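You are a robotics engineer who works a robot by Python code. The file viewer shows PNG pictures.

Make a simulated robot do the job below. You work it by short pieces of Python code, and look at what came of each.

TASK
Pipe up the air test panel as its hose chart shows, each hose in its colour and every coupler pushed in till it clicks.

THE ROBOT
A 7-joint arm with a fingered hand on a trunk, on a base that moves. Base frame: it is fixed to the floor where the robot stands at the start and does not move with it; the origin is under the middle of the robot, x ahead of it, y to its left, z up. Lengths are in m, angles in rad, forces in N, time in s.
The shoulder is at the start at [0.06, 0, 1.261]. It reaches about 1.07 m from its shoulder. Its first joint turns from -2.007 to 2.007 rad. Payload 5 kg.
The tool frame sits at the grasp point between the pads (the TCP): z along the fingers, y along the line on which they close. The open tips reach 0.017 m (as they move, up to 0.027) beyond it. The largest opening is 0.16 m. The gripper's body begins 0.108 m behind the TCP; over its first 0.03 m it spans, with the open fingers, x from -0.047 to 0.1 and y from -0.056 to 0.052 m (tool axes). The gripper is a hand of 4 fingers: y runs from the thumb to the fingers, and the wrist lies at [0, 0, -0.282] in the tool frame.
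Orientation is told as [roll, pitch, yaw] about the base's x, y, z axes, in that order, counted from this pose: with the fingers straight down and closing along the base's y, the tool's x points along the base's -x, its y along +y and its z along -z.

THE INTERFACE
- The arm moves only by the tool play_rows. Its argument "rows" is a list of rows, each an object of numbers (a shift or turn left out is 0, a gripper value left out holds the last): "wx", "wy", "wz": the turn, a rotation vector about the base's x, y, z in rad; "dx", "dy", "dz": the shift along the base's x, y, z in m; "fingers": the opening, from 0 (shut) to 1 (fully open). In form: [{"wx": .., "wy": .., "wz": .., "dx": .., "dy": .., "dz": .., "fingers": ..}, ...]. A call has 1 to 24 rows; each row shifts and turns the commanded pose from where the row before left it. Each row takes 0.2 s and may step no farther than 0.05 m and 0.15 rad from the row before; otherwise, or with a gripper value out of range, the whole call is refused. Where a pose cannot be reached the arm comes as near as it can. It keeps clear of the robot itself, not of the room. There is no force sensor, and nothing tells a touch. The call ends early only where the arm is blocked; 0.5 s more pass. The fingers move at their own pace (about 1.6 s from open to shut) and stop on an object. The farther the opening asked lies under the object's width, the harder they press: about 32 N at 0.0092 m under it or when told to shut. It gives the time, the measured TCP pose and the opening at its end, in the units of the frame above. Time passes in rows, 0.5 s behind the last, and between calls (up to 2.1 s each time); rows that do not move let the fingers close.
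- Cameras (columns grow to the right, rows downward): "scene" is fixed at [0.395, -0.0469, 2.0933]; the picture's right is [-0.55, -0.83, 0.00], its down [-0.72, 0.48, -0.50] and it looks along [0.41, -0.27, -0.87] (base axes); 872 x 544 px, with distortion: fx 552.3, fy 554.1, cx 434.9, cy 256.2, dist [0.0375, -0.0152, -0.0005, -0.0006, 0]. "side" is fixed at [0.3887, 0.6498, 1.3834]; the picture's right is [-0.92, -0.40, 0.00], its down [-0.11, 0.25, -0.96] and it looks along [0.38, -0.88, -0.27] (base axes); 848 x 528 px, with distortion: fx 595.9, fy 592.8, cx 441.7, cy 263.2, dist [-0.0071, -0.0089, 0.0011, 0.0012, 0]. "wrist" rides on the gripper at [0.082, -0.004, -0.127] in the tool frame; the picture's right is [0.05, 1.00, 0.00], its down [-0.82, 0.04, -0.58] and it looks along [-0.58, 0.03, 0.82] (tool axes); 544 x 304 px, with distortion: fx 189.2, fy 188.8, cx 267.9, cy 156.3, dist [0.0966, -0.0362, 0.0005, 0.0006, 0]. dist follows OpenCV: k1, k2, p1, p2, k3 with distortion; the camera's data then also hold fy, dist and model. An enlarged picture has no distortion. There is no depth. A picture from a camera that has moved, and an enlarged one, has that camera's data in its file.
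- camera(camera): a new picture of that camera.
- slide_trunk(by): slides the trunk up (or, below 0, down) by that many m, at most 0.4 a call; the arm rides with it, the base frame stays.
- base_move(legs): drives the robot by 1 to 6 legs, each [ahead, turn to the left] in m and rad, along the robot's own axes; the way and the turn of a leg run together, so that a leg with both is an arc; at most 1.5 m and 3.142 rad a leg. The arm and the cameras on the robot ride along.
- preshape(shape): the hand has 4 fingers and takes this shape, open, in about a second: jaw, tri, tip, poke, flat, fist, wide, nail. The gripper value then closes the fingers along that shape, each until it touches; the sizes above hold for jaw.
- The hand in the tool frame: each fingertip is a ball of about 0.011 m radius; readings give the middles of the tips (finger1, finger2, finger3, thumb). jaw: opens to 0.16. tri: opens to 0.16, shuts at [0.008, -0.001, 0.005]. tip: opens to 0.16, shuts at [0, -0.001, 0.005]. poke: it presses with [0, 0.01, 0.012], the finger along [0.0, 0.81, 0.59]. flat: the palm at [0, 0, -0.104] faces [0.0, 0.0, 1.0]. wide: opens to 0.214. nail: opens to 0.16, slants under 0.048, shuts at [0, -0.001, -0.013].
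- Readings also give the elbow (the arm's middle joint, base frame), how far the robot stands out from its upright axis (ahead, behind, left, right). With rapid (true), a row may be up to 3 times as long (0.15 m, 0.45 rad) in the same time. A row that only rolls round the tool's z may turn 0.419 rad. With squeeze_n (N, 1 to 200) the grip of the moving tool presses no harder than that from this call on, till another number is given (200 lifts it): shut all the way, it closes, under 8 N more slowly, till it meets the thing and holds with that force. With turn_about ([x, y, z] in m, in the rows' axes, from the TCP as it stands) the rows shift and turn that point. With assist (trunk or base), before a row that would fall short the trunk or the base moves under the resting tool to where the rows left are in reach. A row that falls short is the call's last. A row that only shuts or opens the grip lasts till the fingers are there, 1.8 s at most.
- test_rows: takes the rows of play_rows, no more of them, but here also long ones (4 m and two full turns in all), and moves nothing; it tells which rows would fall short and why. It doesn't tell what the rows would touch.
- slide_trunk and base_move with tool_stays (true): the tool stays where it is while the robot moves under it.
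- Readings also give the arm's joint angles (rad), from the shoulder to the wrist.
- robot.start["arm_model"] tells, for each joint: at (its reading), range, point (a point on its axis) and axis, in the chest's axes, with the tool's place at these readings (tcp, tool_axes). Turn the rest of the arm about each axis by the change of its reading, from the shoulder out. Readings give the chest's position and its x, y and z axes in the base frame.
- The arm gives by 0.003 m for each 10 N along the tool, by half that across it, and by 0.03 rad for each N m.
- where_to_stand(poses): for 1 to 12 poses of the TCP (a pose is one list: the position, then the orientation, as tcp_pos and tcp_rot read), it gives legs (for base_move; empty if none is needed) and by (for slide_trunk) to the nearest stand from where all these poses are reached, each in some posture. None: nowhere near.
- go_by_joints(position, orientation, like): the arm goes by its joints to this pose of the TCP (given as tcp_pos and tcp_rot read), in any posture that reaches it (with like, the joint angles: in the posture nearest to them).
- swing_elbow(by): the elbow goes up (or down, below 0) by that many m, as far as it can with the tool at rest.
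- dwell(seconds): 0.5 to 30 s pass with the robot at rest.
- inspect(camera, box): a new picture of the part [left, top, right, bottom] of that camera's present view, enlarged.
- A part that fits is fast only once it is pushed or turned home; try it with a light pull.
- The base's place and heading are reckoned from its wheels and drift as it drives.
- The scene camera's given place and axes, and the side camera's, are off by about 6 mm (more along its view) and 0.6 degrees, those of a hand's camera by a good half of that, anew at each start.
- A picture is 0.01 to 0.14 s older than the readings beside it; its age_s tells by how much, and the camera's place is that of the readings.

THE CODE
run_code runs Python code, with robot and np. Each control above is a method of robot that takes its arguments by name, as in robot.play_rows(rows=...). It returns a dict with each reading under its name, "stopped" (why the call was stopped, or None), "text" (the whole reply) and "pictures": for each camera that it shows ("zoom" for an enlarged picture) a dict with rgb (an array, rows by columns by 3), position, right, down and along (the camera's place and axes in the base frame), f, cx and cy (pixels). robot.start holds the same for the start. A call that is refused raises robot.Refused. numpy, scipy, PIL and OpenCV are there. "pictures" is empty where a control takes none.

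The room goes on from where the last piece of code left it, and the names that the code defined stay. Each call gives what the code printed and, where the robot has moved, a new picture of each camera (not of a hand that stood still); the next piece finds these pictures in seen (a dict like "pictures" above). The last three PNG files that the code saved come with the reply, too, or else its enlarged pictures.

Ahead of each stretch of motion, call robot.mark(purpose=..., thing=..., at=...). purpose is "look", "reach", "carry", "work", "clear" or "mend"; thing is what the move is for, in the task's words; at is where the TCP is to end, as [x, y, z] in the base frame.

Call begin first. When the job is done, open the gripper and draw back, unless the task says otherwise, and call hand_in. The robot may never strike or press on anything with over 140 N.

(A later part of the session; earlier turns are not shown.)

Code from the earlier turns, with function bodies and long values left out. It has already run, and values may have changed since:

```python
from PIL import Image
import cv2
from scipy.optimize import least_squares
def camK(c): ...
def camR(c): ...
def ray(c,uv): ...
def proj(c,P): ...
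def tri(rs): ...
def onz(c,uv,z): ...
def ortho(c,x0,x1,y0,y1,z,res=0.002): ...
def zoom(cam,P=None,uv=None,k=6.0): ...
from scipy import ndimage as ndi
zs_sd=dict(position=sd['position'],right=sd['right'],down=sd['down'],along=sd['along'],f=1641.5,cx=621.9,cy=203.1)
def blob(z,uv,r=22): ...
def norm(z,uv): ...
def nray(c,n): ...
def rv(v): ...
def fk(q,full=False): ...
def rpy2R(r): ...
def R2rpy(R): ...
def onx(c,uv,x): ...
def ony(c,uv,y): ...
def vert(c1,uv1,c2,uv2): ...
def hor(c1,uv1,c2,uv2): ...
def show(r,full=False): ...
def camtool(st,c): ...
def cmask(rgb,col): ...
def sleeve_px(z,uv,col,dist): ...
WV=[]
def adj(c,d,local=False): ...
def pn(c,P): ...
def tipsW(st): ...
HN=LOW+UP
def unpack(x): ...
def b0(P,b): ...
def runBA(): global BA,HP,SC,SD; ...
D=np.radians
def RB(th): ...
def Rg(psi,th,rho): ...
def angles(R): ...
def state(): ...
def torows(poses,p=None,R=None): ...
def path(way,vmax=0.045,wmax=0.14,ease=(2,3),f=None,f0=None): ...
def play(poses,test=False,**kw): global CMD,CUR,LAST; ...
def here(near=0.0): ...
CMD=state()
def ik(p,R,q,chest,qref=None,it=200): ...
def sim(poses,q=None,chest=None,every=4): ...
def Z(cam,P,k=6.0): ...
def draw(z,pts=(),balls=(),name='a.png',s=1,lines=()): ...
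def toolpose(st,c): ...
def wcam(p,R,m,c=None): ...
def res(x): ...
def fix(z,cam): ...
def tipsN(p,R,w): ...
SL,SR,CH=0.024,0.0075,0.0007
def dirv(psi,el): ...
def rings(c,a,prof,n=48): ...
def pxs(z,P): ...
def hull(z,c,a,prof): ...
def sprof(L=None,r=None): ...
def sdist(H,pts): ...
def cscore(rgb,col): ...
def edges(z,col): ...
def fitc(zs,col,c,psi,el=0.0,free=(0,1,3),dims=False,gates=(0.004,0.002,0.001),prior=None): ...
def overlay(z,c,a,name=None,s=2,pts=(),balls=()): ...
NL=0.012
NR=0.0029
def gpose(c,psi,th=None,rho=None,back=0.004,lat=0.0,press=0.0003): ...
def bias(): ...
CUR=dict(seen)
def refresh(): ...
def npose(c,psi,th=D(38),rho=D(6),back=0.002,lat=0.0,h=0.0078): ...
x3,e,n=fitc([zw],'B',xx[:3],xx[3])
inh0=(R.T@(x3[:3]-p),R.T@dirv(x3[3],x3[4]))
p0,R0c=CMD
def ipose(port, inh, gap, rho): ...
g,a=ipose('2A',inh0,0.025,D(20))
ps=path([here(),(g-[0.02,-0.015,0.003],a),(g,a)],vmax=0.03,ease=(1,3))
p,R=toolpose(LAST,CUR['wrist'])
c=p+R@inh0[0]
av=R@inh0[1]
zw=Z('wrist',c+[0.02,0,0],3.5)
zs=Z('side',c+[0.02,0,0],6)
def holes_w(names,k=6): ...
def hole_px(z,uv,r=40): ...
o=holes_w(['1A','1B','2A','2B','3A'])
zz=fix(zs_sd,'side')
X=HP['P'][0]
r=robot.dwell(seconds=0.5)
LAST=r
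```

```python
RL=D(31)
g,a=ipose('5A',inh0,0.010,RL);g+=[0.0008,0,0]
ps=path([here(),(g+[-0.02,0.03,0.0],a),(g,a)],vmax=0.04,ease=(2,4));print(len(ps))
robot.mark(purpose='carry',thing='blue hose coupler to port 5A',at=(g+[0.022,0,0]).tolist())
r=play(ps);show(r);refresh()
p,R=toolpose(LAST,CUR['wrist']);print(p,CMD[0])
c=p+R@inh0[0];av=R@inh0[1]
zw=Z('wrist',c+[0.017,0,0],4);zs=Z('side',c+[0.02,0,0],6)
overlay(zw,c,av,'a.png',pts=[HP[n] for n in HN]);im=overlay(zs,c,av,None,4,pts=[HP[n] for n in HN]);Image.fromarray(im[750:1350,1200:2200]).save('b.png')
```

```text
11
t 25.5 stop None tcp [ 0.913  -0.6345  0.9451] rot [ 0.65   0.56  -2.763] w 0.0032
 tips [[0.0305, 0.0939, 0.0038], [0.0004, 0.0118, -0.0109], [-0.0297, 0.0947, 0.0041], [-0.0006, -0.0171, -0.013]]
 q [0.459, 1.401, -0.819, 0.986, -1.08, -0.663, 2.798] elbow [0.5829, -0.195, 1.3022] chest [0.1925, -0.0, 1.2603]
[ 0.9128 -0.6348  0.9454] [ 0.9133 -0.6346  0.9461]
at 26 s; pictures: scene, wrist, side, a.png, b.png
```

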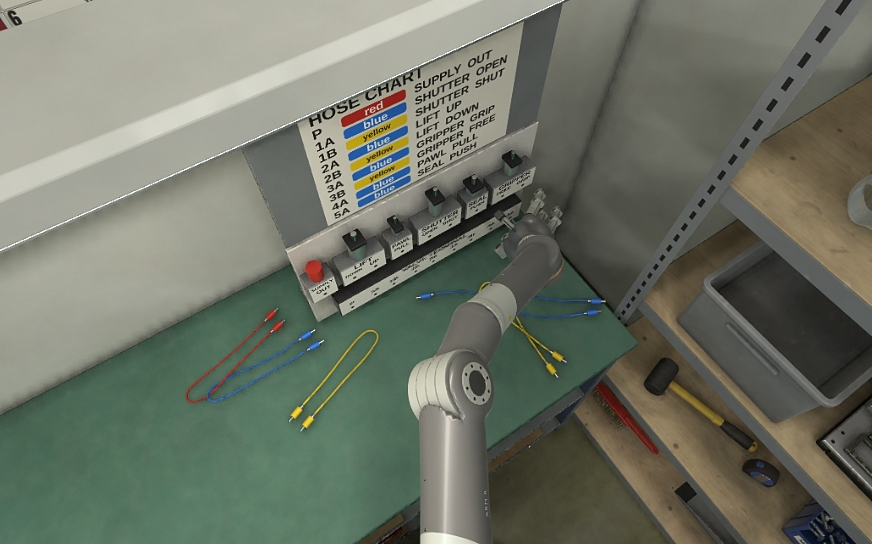

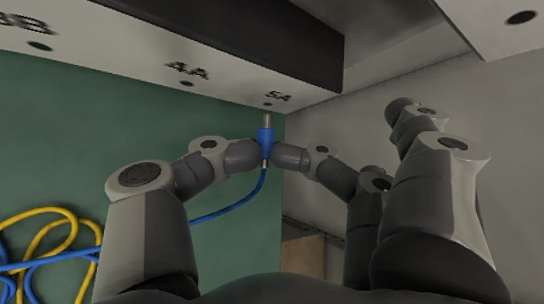

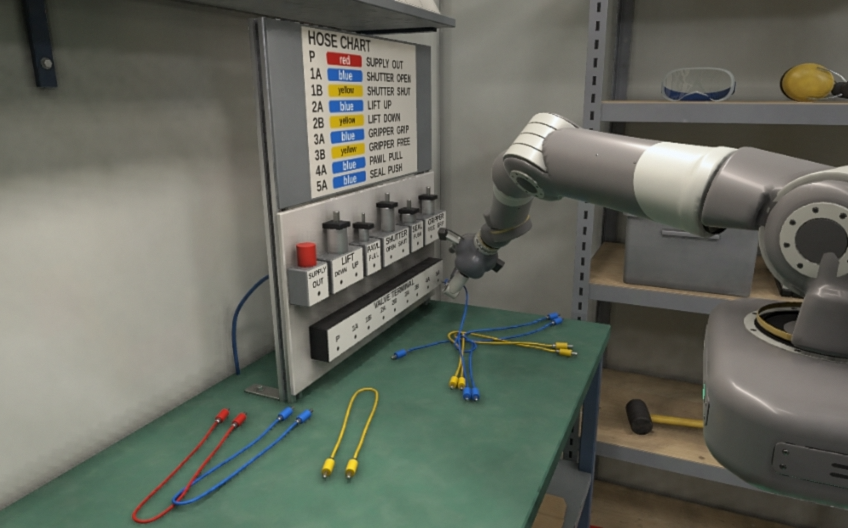

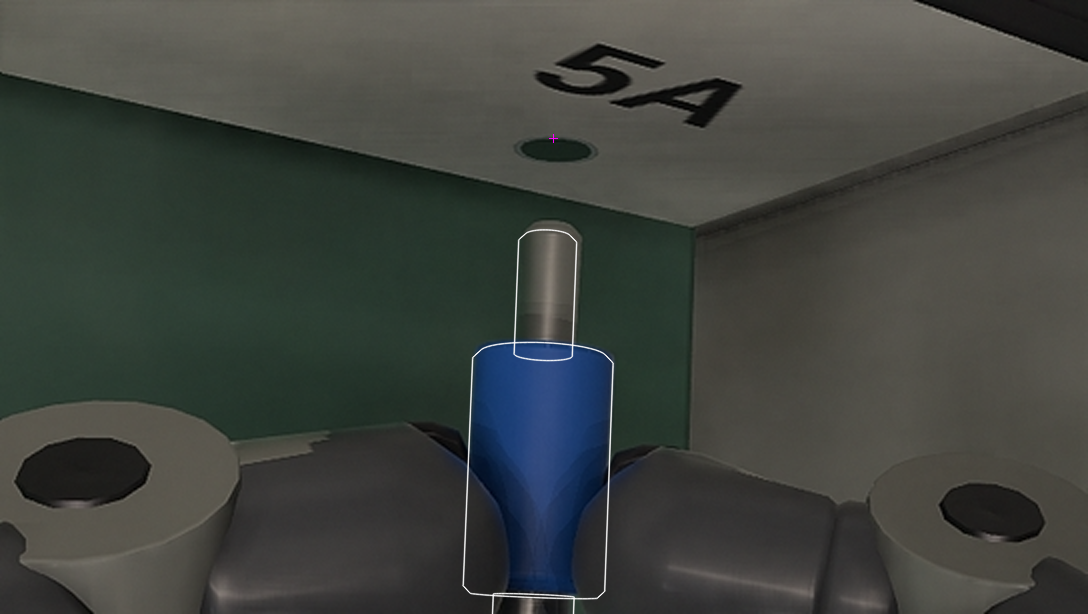

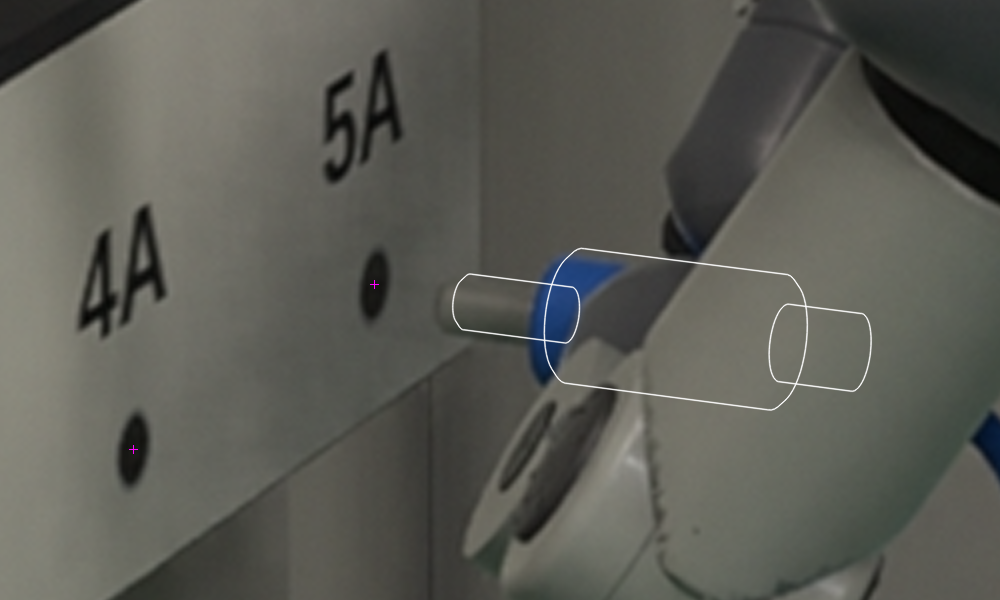

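```python
def pnp_wrist(obs,st=None,cam=None):
    st=st or LAST;cam=cam or CUR['wrist']
    p,R=toolpose(st,cam)
    def f(d):
        c=wcam(p+d[:3],rv(d[3:])@R,BA['m'])
        r=[(pn(c,HP[n])[0]-o)/(0.0006+0.00012/np.linalg.norm(HP[n]-c['position'])) for n,o in obs.items()]
        return np.concatenate(r+[d/np.array([.001]*3+[.003]*3)])
    s=least_squares(f,np.zeros(6),x_scale=0.001,loss='soft_l1')
    return p+s.x[:3],rv(s.x[3:])@R,s
NPROF=lambda:[(SL/2-0.001,NR),(SL/2+NL-.0006,NR),(SL/2+NL,NR-.0006)]
def samples(z,c,a,front):
    """silhouette samples (px, normal) of nipple and of the sleeve's front part"""
    out=[]
    Hs=hull(z,c,a,sprof());Hn=hull(z,c,a,NPROF())
    u0=pxs(z,c)[0];u1=pxs(z,c+a*0.012)[0];ax=(u1-u0)/np.linalg.norm(u1-u0);L=np.linalg.norm(u1-u0)
    for k,H in enumerate((Hs,Hn)):
        E=np.roll(H,-1,0)-H;l=np.linalg.norm(E,axis=1);s=np.r_[0,np.cumsum(l)]
        t=np.arange(0,s[-1],1.5);i=np.clip(np.searchsorted(s,t,side='right')-1,0,len(H)-1)
        P=H[i]+E[i]*((t-s[i])/l[i])[:,None];N=np.stack([E[i,1],-E[i,0]],1)/l[i][:,None]
        if ((H.mean(0)-P[0])@N[0])>0:N=-N
        if k==0: ok=((P-u0)@ax>L*front)&(sdist(Hn,P)>1.5)
        else: ok=sdist(Hs,P)>2
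        out.append((P[ok],N[ok]))
    return out
def snap(z,P,N,r):
    im=cv2.GaussianBlur(np.sqrt(z['rgb'].astype(np.float32)),(0,0),0.9)
    t=np.arange(-r,r+.01,0.25);Q=(P[:,None]+N[:,None]*t[None,:,None]).astype(np.float32)
    v=cv2.remap(im,Q[...,0],Q[...,1],cv2.INTER_LINEAR,borderMode=cv2.BORDER_REPLICATE)
    v=ndi.uniform_filter1d(v,3,axis=0,mode='nearest')
    ch=v-v.mean(2,keepdims=True)
    g=np.sqrt((np.gradient(v,axis=1)**2).sum(2)+4*(np.gradient(ch,axis=1)**2).sum(2))*np.exp(-(t/r)**2/2)
    i=g.argmax(1);return P+N*t[i][:,None],g.max(1)*4
def fit_held(views,c,a,rs=(0.0016,0.001,0.0006,0.0005),sig=(0.002,0.06)):
    x=np.array([*c,np.arctan2(a[1],a[0]),np.arcsin(a[2])]);x0=x.copy()
    for rr in rs:
        data=[]
        for z,front in views:
            k=((x[:3]-z['position'])@z['along'])/z['f']
            for j,(P,N) in enumerate(samples(z,x[:3],dirv(x[3],x[4]),front)):
                if len(P)<3: continue
                Q,g=snap(z,P,N,max(rr/k,2.0));ok=g>0.08
                data.append((z,j,Q[ok],k))
        def f(y):
            av=dirv(y[3],y[4])
            r=[sdist(hull(z,y[:3],av,sprof() if j==0 else [(0,NR)]+NPROF()),Q)*k/(0.00008+0.5*k) for z,j,Q,k in data if len(Q)]
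            return np.concatenate(r+[(y-x0)/np.array([sig[0]]*3+[sig[1]]*2)])
        s=least_squares(f,x,x_scale=[.001]*3+[.05]*2,loss='cauchy',max_nfev=25);x=s.x
    return x[:3],dirv(x[3],x[4]),data
def crop(im,ctr,w,h):
    u,v=int(ctr[0]),int(ctr[1]);P=np.pad(im,((h,h),(w,w),(0,0)));return P[v+h-h//2:v+h+h//2,u+w-w//2:u+w+w//2]
def view_fit(zw,zs,c,av,port,data=()):
    ims=[]
    for z,s in ((zw,2),(zs,5)):
        im=overlay(z,c,av,None,s,pts=[HP[port]])
        ims.append(crop(im,pxs(z,c+av*0.017)[0]*s,560,600))
    Image.fromarray(np.hstack(ims)).save('a.png')
NR=0.003
o=holes_w(['5A','4A','3B','GRIP'])
pw,Rw,s=pnp_wrist(o);print(s.x,s.fun)
zw=wcam(pw,Rw,BA['m'],Z('wrist',c+[0.015,0,0],4.5))
c1,a1,data=fit_held([(zw,0.25),(zs,0.8)],c+[0.001,0,-0.0005],av)
tip=c1+a1*(SL/2+NL);print('tip-hole',(tip-HP['5A'])*1000,'axis',a1,'in hand',Rw.T@(c1-pw),Rw.T@a1)
view_fit(zw,zs,c1,a1,'5A')
```

```text
5A [2.6 9.3] | 4A [ 3.8 10.9] | 3B [1.5 9.8] | GRIP [ 2.5 13.5] | 
[ 0.0011  0.0002 -0.0002 -0.002  -0.0027  0.0011] [-0.4826 -0.6042 -0.6644 -0.6734  0.3682  0.4095  0.2404  0.2057  1.0982  0.2436 -0.1911 -0.6746 -0.9118  0.3671]
tip-hole [-7.7425 -0.9397 -1.2393] axis [0.9963 0.0131 0.0851] in hand [-0.0002 -0.0022  0.0046] [0.8328 0.0284 0.5528]
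at 26 s; pictures: a.png
```

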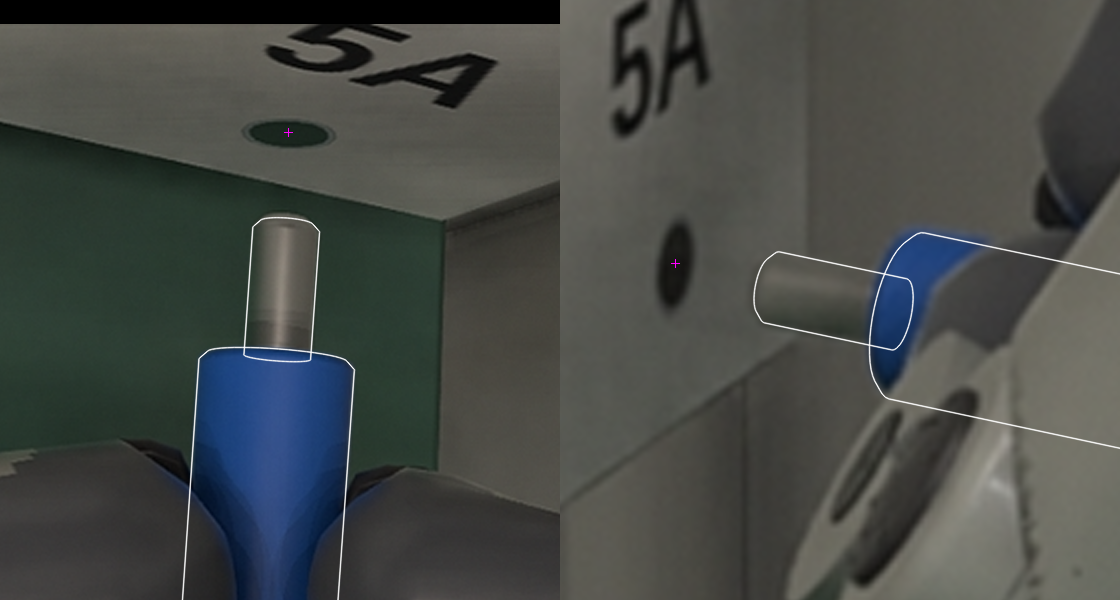

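```python
def aim(c1,a1,port,pw,depths,lev=1.0,off=(0,0,0)):
    """poses: first level+centre, then along x to the given tip depths (m past the face)"""
    tip=c1+a1*(SL/2+NL);W=rv(lev*np.cross(a1,[1,0,0]));Rn=W@CMD[1]
    b=CMD[0]-pw
    return [(HP[port]+[dp,0,0]+np.array(off)+W@(pw-tip)+b,Rn,None) for dp in depths]
def measure(port,c,av,names,k=4.5,**kw):
    global zw,zs
    refresh();o=holes_w(names)
    pw,Rw,s=pnp_wrist(o)
    zw=wcam(pw,Rw,BA['m'],Z('wrist',c+[0.015,0,0],k));zs=Z('side',c+[0.02,0,0],6)
    return pw,Rw
robot.mark(purpose='work',thing='blue hose coupler into port 5A',at=(CMD[0]+[0.02,0,0]).tolist())
ps=aim(c1,a1,'5A',pw,[-0.006,-0.004,-0.002,0.0,0.002,0.004,0.005],lev=0.85)
inh=(Rw.T@(c1-pw),Rw.T@a1)
r=play(ps);show(r)
pw,Rw=measure('5A',c1+[0.012,0,0],a1,['4A','3B','GRIP'])
c=pw+Rw@inh[0];av=Rw@inh[1];print('expected tip',(c+av*(SL/2+NL)-HP['5A'])*1000,'cmd-meas',(CMD[0]-pw)*1000)
view_fit(zw,zs,c,av,'5A')
```

```text
t 27.2 stop None tcp [ 0.9252 -0.6319  0.9496] rot [ 0.621  0.487 -2.787] w 0.0031
 tips [[0.0305, 0.0939, 0.0038], [0.0004, 0.0118, -0.0109], [-0.0297, 0.0947, 0.0041], [-0.0006, -0.0171, -0.013]]
 q [0.531, 1.351, -0.62, 0.89, -1.576, -0.525, 3.016] elbow [0.5704, -0.2116, 1.3139] chest [0.1921, -0.0003, 1.2609]
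4A [8.3 3.9] | 3B [4.4 1.8] | GRIP [-0.4  4.8] | 
expected tip [3.5278 0.3396 0.6066] cmd-meas [ 0.883  -0.3893  0.2052]
at 29 s; pictures: scene, wrist, side, a.png
```

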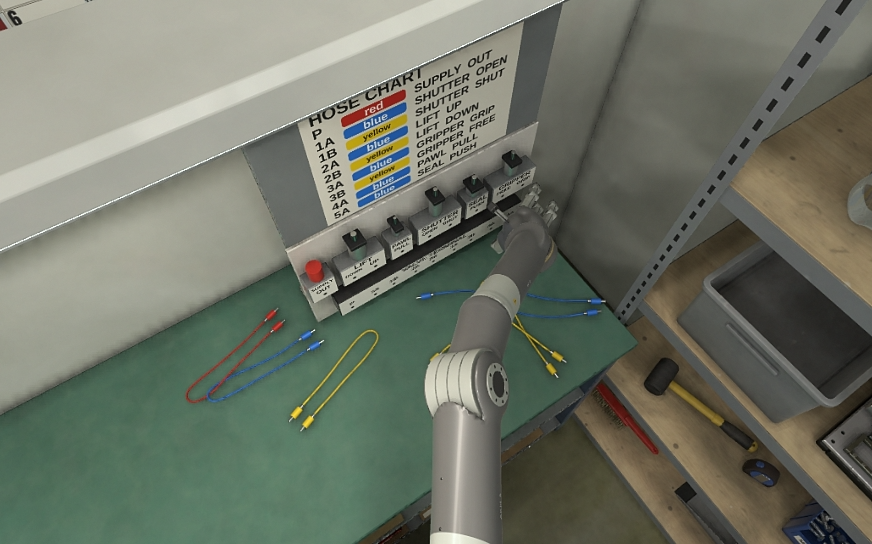

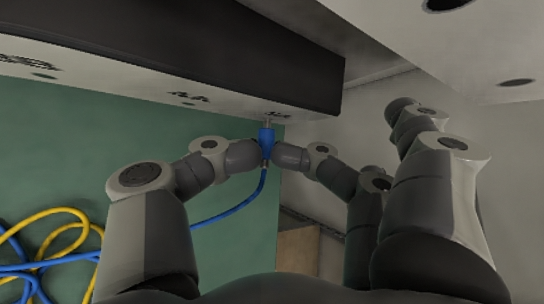

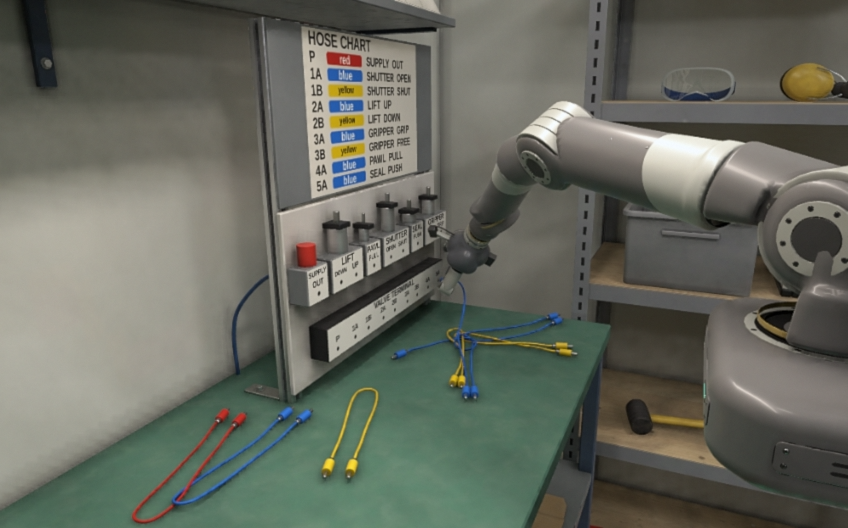

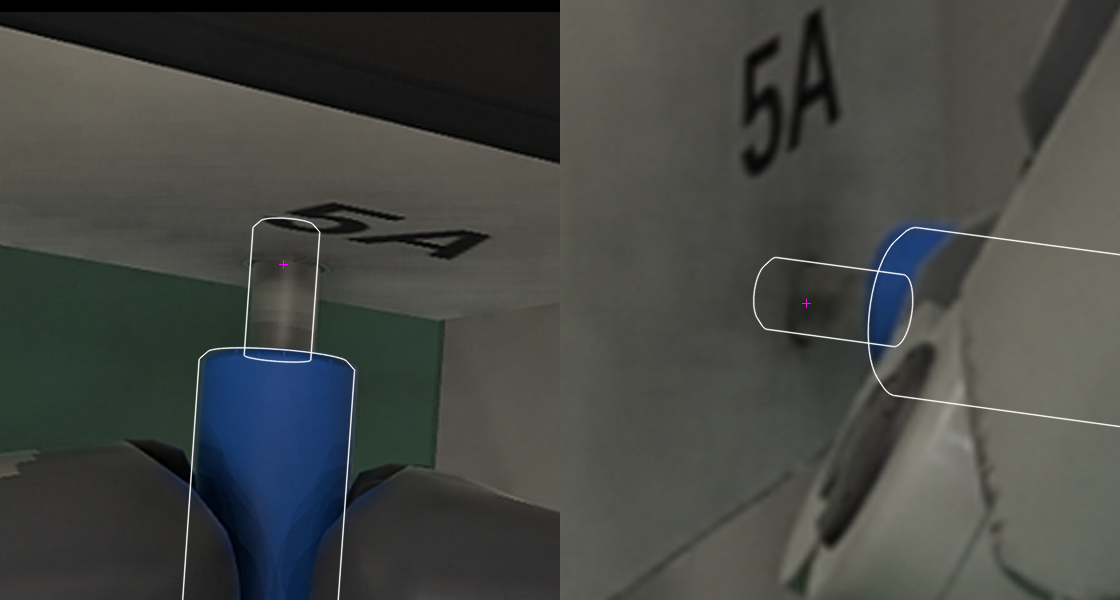

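```python
p0,R0c=CMD
r=play([(p0+[dx,0,-0.0003],R0c,None) for dx in (0.003,0.006,0.008,0.010,0.011)]);show(r)
pw,Rw=measure('5A',c+[0.008,0,0],av,['4A','3B','GRIP'])
c=pw+Rw@inh[0];av=Rw@inh[1];print('expected tip',(c+av*(SL/2+NL)-HP['5A'])*1000,'cmd-meas',(CMD[0]-pw)*1000)
view_fit(zw,zs,c,av,'5A')
```

```text
t 29.9 stop None tcp [ 0.9297 -0.6313  0.9512] rot [ 0.628  0.492 -2.777] w 0.0032
 tips [[0.0305, 0.0939, 0.0038], [0.0004, 0.0118, -0.0109], [-0.0297, 0.0947, 0.0041], [-0.0006, -0.0171, -0.013]]
 q [0.538, 1.351, -0.602, 0.88, -1.592, -0.517, 3.012] elbow [0.5702, -0.2154, 1.3143] chest [0.1916, 0.0008, 1.2616]
4A [6.8 3.4] | 3B [1.3 0.9] | GRIP [1.9 5.5] | 
expected tip [7.4637 1.4299 3.1158] cmd-meas [ 7.9673 -1.308  -2.4776]
at 30 s; pictures: scene, wrist, side, a.png
```

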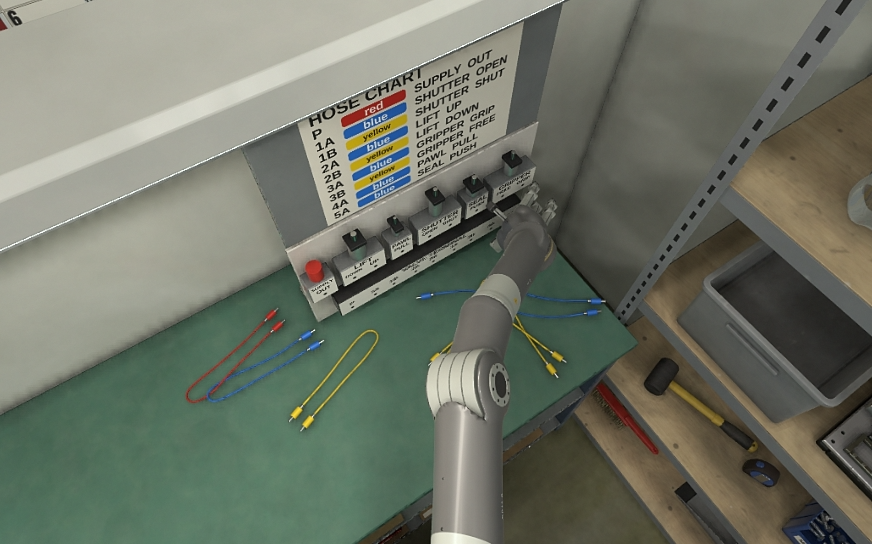

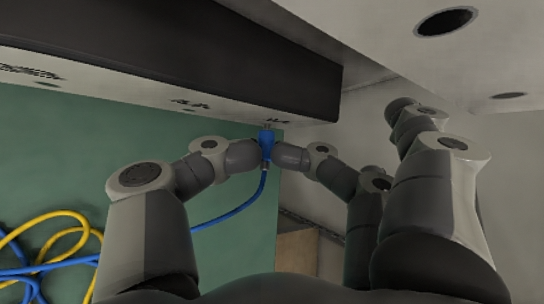

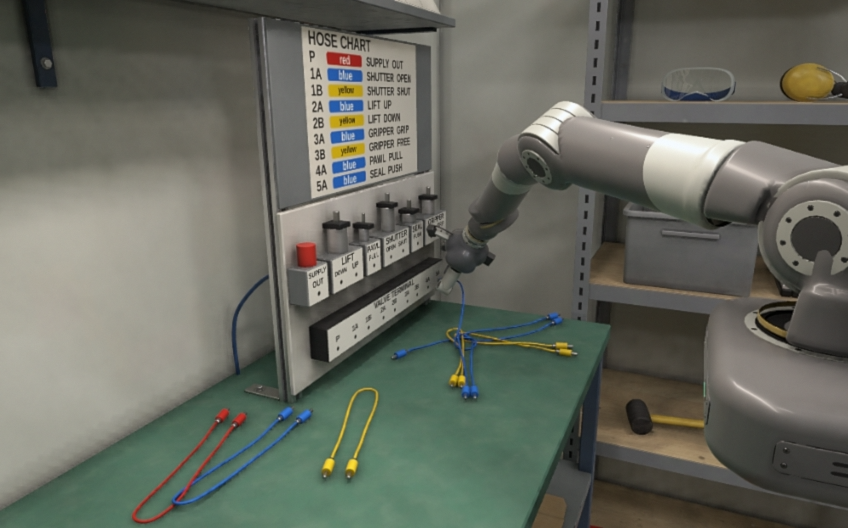

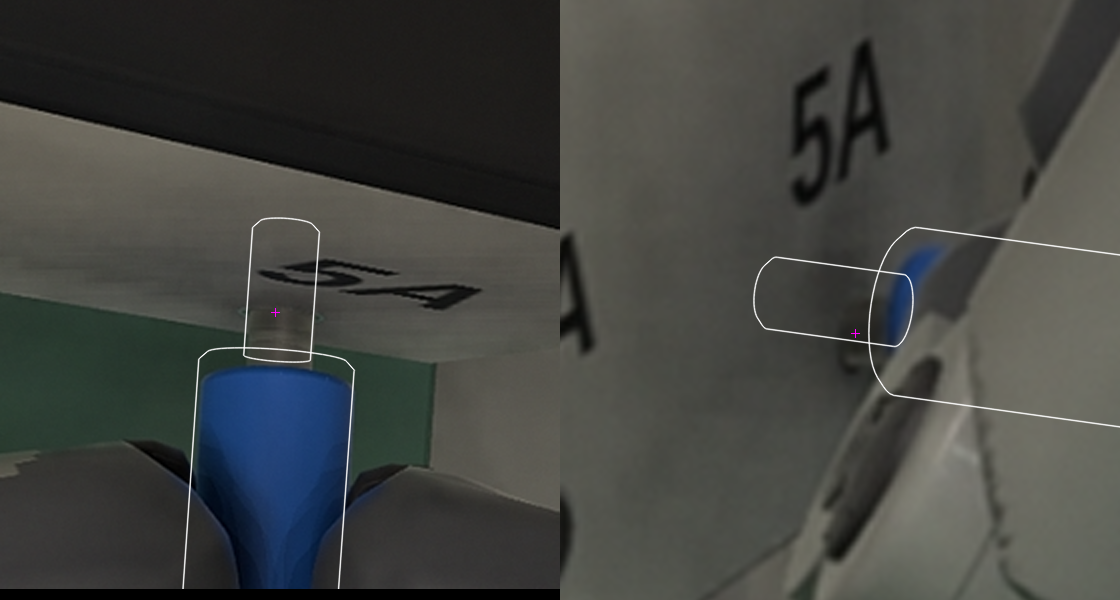

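```python
z6=wcam(pw,Rw,BA['m'],Z('wrist',c+[0.000,0,0],5))
best=[]
for el in (-8,0,8):
    xq,e,n=fitc([z6],'B',c+[-0.002,-0.001,-0.002],0.0,D(el),free=(0,1,2,3,4),gates=(0.002,0.001,0.0005));print(xq,np.degrees(xq[3:5]),e,n,(xq[:3]+dirv(xq[3],xq[4])*0.012-HP['5A'])*1000)
overlay(z6,xq[:3],dirv(xq[3],xq[4]),'a.png',pts=[HP['5A']]);
im=draw(zs,[HP['5A']],[],None,4);Image.fromarray(crop(im,pxs(zs,c)[0]*4,1100,800)).save('b.png')
```

```text
[ 0.9301 -0.6337  0.9452 -0.0404 -0.0927  0.024   0.007 ] [-2.3172 -5.3115] 3.1958648844283865e-05 [274] [-6.2045 -0.8283 -0.074 ]
[ 0.9301 -0.6337  0.9452 -0.0411 -0.092   0.024   0.007 ] [-2.3537 -5.274 ] 3.1256891004843556e-05 [274] [-6.207  -0.8169 -0.0502]
[ 0.9301 -0.6337  0.9452 -0.0411 -0.092   0.024   0.007 ] [-2.3537 -5.274 ] 3.125689247471565e-05 [274] [-6.207  -0.8169 -0.0502]
at 30 s; pictures: a.png, b.png
```

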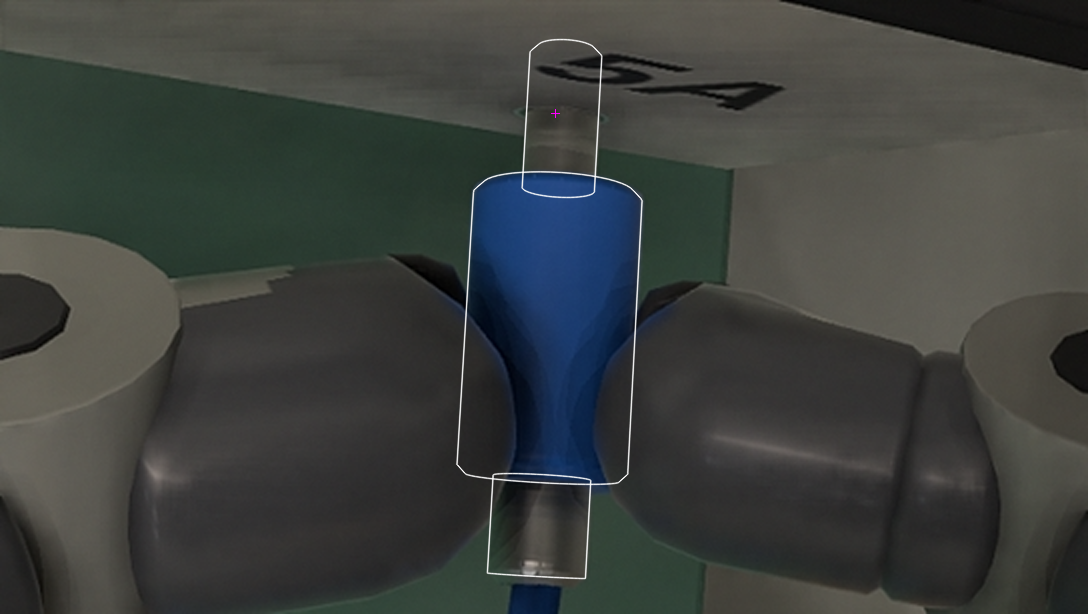

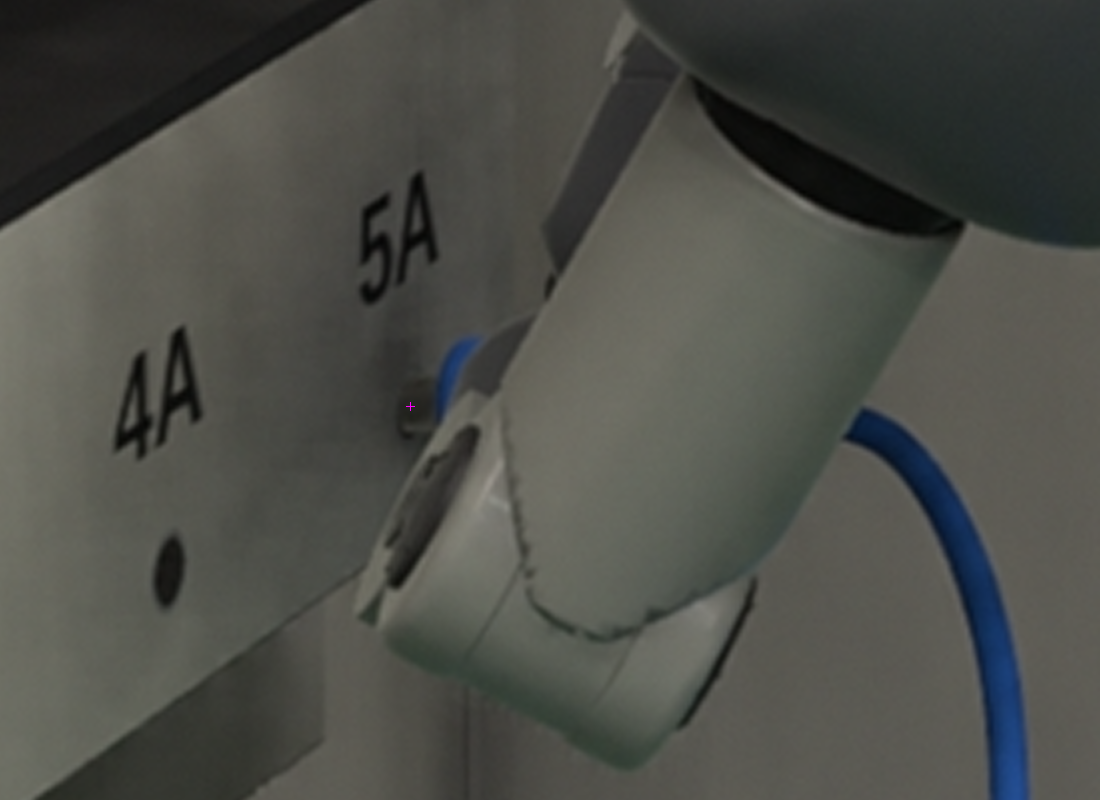

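```python
p0,R0c=CMD
r=play([(p0+[0,-0.0005,-0.0012],R0c,None),(p0+[0,-0.001,-0.0024],R0c,None)]);show(r)
def seat(port,col,names,c0=None):
    global pw,Rw,z6,xq
    refresh();o=holes_w(names);pw,Rw,s=pnp_wrist(o)
    c0=pw+Rw@inh[0] if c0 is None else c0
    z6=wcam(pw,Rw,BA['m'],Z('wrist',c0+[0.002,0,0],5));rs=[]
    for dx in (-0.002,0.0):
        cc=np.array([min(c0[0]+dx,HP[port][0]-0.012),HP[port][1],HP[port][2]])
        xq,e,n=fitc([z6],col,cc,0.0,0.0,free=(0,1,2,3,4),gates=(0.0025,0.001,0.0005));rs.append((e/max(n[0],1),xq))
    xq=min(rs,key=lambda t:t[0])[1]
    print('sleeve front-hole mm',(xq[:3]+dirv(xq[3],xq[4])*0.012-HP[port])*1000,'yaw,pitch',np.degrees(xq[3:5]),'cmd-meas',(CMD[0]-pw)*1000,'in hand',Rw.T@(xq[:3]-pw)*1000)
    overlay(z6,xq[:3],dirv(xq[3],xq[4]),'a.png',pts=[HP[port]])
seat('5A','B',['4A','3B','GRIP'])
```

```text
t 30.7 stop None tcp [ 0.9306 -0.6323  0.9488] rot [ 0.628  0.492 -2.775] w 0.0033
 tips [[0.0305, 0.0939, 0.0038], [0.0004, 0.0118, -0.0109], [-0.0297, 0.0947, 0.0041], [-0.0006, -0.0171, -0.013]]
 q [0.539, 1.358, -0.602, 0.871, -1.59, -0.517, 3.012] elbow [0.5697, -0.2147, 1.3146] chest [0.1916, 0.0006, 1.2618]
4A [4.4 4.4] | 3B [2.4 3.7] | GRIP [-0.8  0.5] | 
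sleeve front-hole mm [-5.7269 -0.5339 -1.1547] yaw,pitch [ 7.4754 12.07  ] cmd-meas [ 6.862  -1.7687 -1.8483] in hand [-4.2539 -1.6847  7.0795]
at 31 s; pictures: scene, wrist, side, a.png
```

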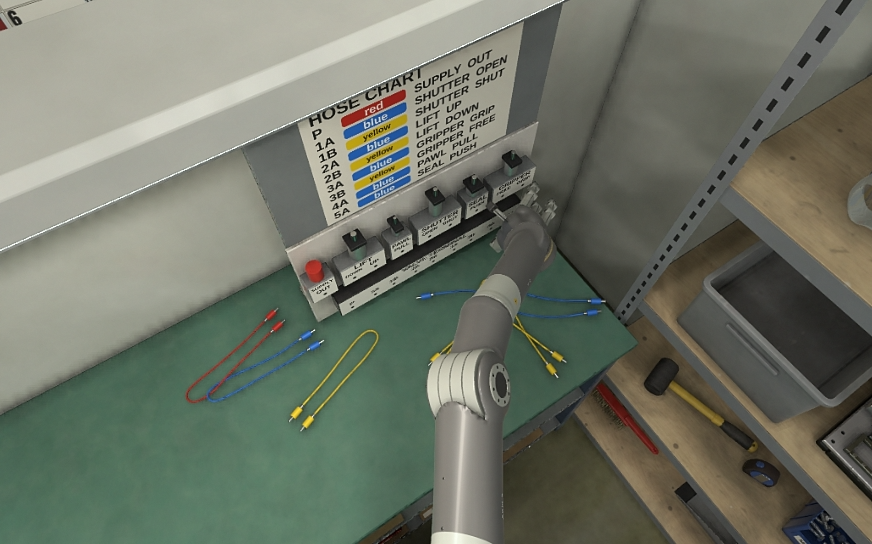

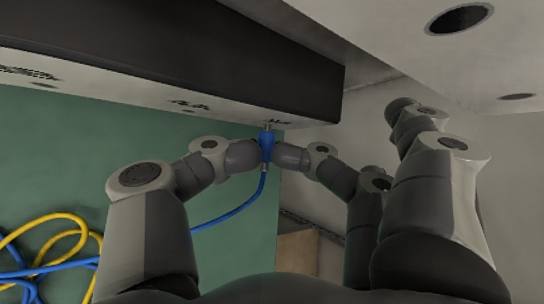

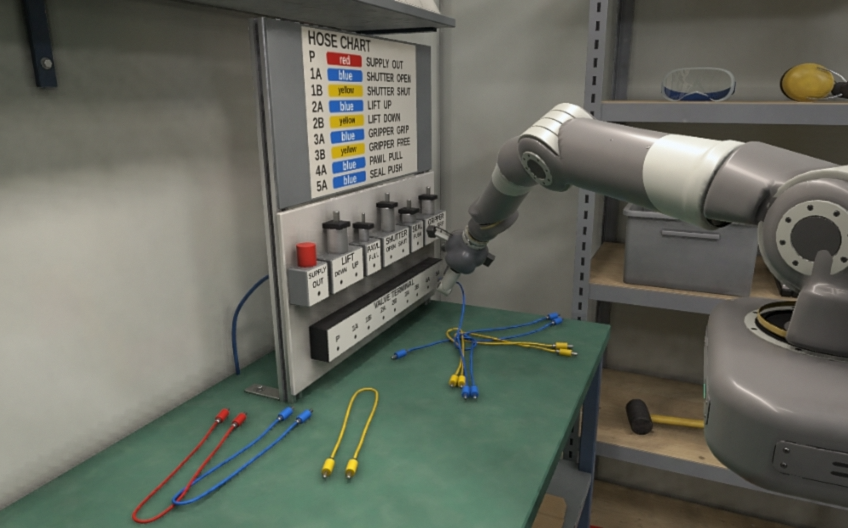

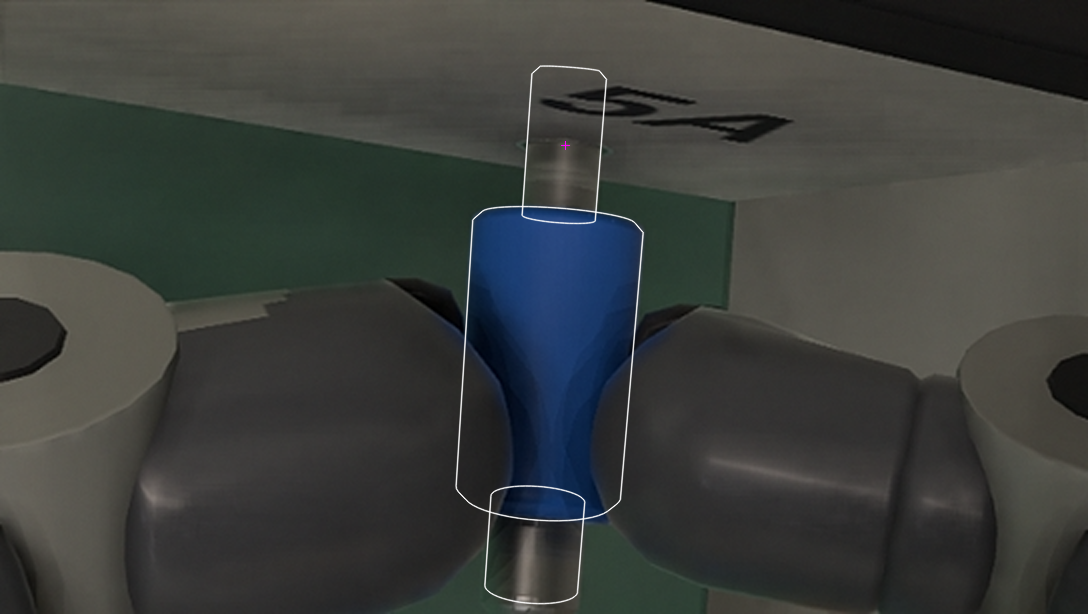

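```python
def Cx(R):
    z=R[:,2];v=np.array([1.,0,0])+z*z[0];return v/v[0]
p0,R0c=CMD;pz=pw+np.array([0.0007,-0.0002,0.0003]);print((pz-p0)*1000,Cx(R0c))
robot.mark(purpose='work',thing='light pull on blue coupler in 5A',at=pz.tolist())
r=play([((p0+pz)/2,R0c,None),(pz,R0c,None),(pz-0.0025*Cx(R0c),R0c,None)]);show(r)
seat('5A','B',['4A','3B','GRIP'])
zs=Z('side',xq[:3],6)
im=overlay(zs,np.array([xq[0],*HP['5A'][1:]]),np.array([1.,0,0]),None,4,pts=[HP['5A']]);Image.fromarray(crop(im,pxs(zs,xq[:3])[0]*4,1100,800)).save('b.png')
```

```text
[-6.162   1.5687  2.1483] [ 1.     -0.1761 -0.3062]
t 31.6 stop None tcp [ 0.9248 -0.6297  0.9518] rot [ 0.629  0.496 -2.771] w 0.0021
 tips [[0.0305, 0.0939, 0.0038], [-0.0002, 0.0116, -0.0107], [-0.0297, 0.0947, 0.0041], [-0.0002, -0.0162, -0.0133]]
 q [0.539, 1.332, -0.583, 0.915, -1.562, -0.506, 2.951] elbow [0.5677, -0.2146, 1.322] chest [0.1919, 0.0, 1.2617]
4A [6.4 4.7] | 3B [2.7 3.6] | GRIP [0.8 7.7] | 
sleeve front-hole mm [-7.3031 -1.1178 -2.9626] yaw,pitch [ 2.5516 11.0067] cmd-meas [ 4.4844 -1.5685 -2.2391] in hand [-3.2922 -2.9135 13.724 ]
at 33 s; pictures: scene, wrist, side, a.png, b.png
```

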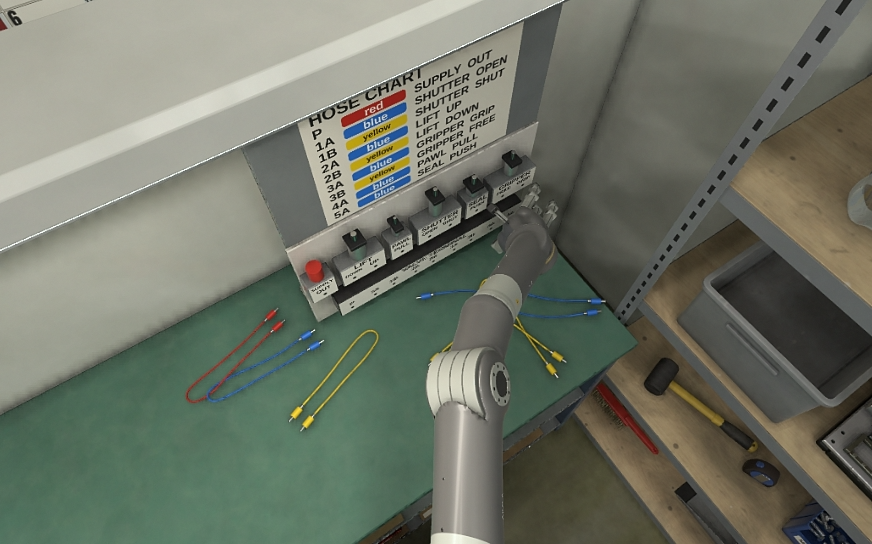

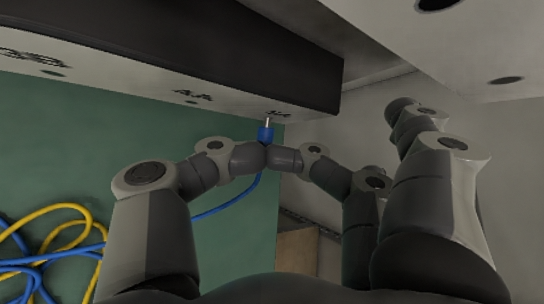

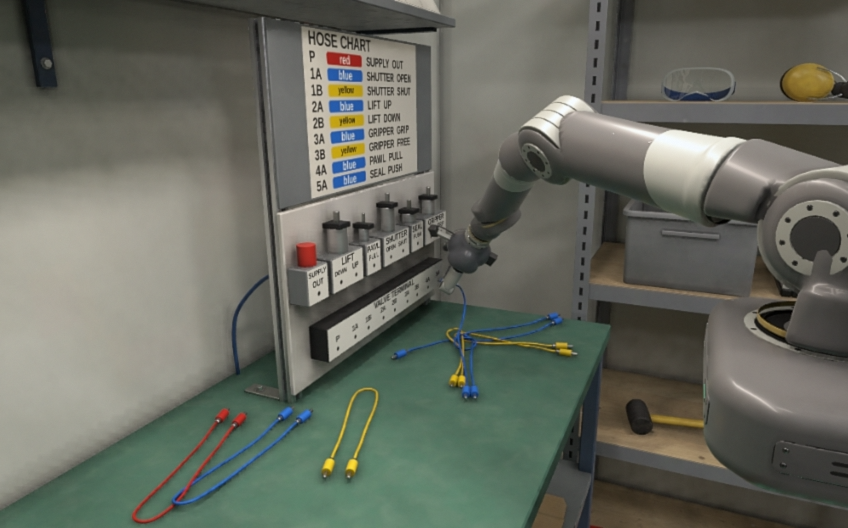

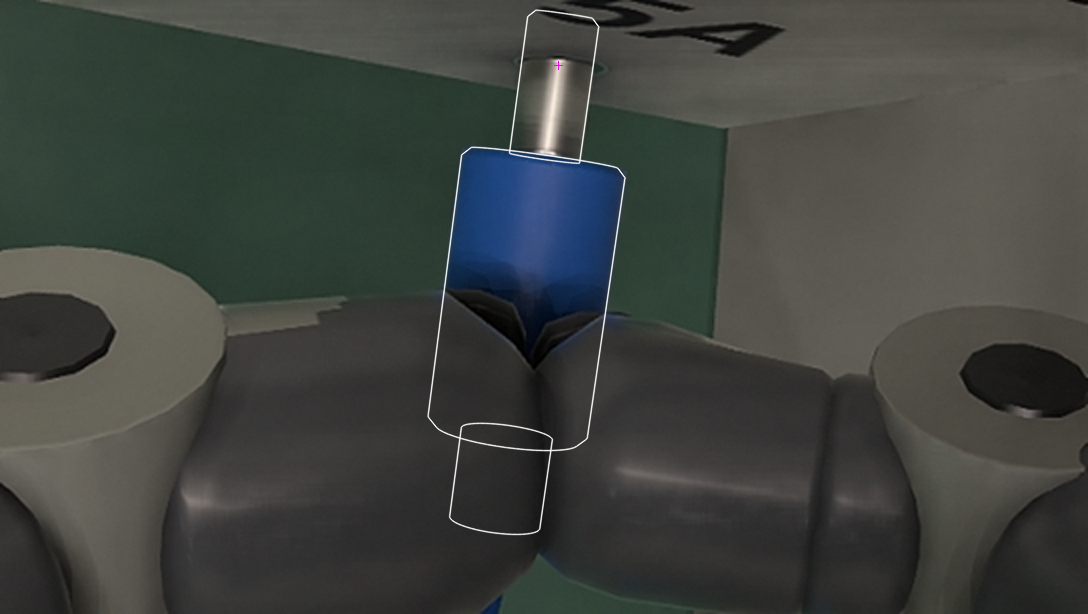

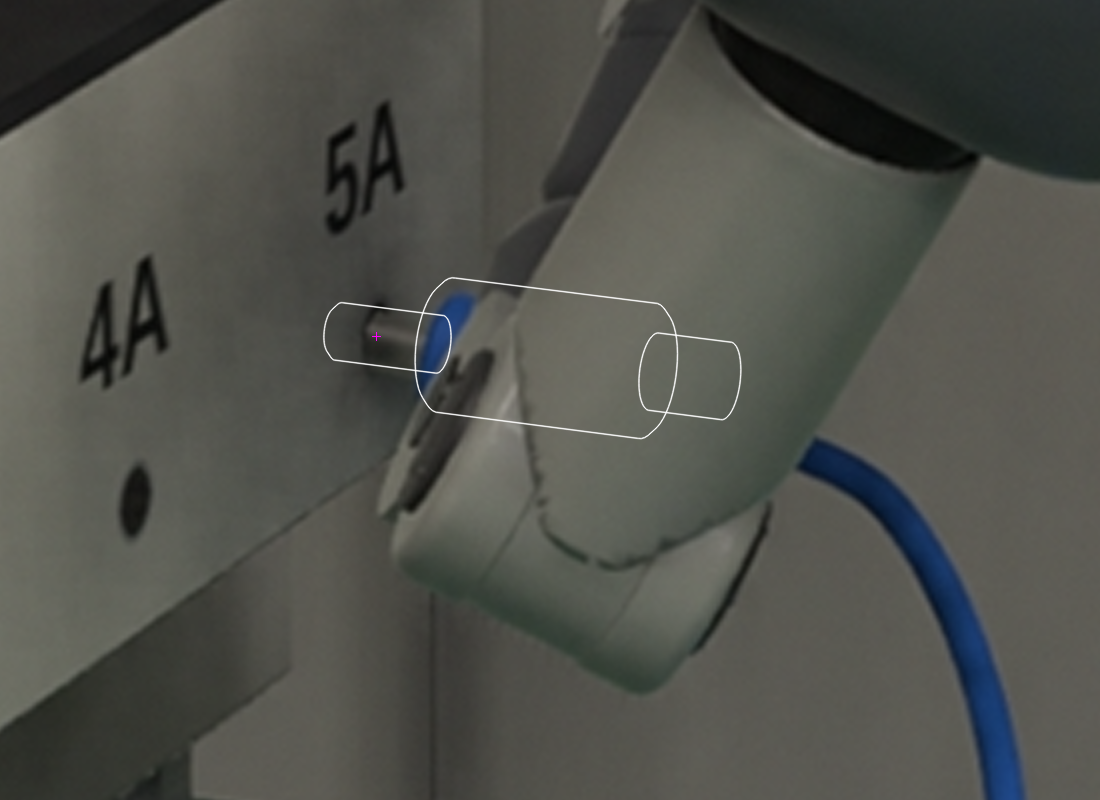

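```python
print('cmd rot',R2rpy(CMD[1]),'meas',LAST['tcp_rot'])
CMD=(pw+np.array([0.0005,-0.0002,0.0002]),Rw)   # the robot's aim had fallen back: start again from the measured pose
BALL=np.array([0,-0.0021,-0.0125])
pin=np.array([HP['5A'][0]-0.0076-0.0195,HP['5A'][1]-0.0008,HP['5A'][2]-0.0040])
a=np.array([0,D(50),D(31)]);Rr=Rg(*a);g=pin-Rr@BALL+[0.0005,0,0]
ps=[(CMD[0],CMD[1],0.021/0.16)]+path([here(),(g,a)],vmax=0.006,wmax=0.08,ease=(1,2),f=0.021/0.16)
print(g,len(ps));q=sim(ps)
robot.mark(purpose='mend',thing='blue hose coupler in 5A',at=g.tolist())
r=play(ps);show(r)
seat('5A','B',['4A','3B','GRIP'],c0=pin+[0.0075,0,0.001])
print('ball mid - pin',(pw+Rw@BALL-pin)*1000)
zs=Z('side',xq[:3],6)
im=overlay(zs,xq[:3],dirv(xq[3],xq[4]),None,4,pts=[HP['5A']]);Image.fromarray(crop(im,pxs(zs,xq[:3])[0]*4,1100,800)).save('b.png')
```

```text
cmd rot [ 0.6218  0.4895 -2.7852] meas [0.629, 0.496, -2.771]
[ 0.9312 -0.6401  0.9344] 6
0 [ 0.54  1.33 -0.58  0.92 -1.56 -0.5   2.94] 0.0 elbow [ 0.57 -0.22  1.32] wrist [ 0.76 -0.51  1.15]
4 [ 0.73  1.36 -0.3   0.9  -1.14 -0.56  2.33] 0.0 elbow [ 0.53 -0.27  1.31] wrist [ 0.72 -0.54  1.1 ]
5 [ 0.74  1.37 -0.28  0.89 -1.11 -0.58  2.3 ] 0.0 elbow [ 0.53 -0.27  1.3 ] wrist [ 0.72 -0.55  1.09]
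t 35.0 stop None tcp [ 0.9301 -0.64    0.9353] rot [ 0.751  0.715 -2.6  ] w 0.019
 tips [[0.0298, 0.1257, -0.0158], [-0.0002, 0.021, -0.0111], [-0.0294, 0.1241, -0.0156], [0.0002, -0.0227, -0.0145]]
 q [0.735, 1.367, -0.297, 0.911, -1.082, -0.578, 2.286] elbow [0.5318, -0.2672, 1.3052] chest [0.1916, 0.0002, 1.2617]
4A [ 6.9 -1.4] | 3B [ 1.3 -6.2] | 
sleeve front-hole mm [-6.9171  0.1523 -1.3392] yaw,pitch [ 2.5658 11.3408] cmd-meas [ 0.6089 -0.6635  0.4242] in hand [ 5.8272 -1.4998 -6.3259]
ball mid - pin [-0.0455  0.7541 -0.4133]
at 35 s; pictures: scene, wrist, side, a.png, b.png
```

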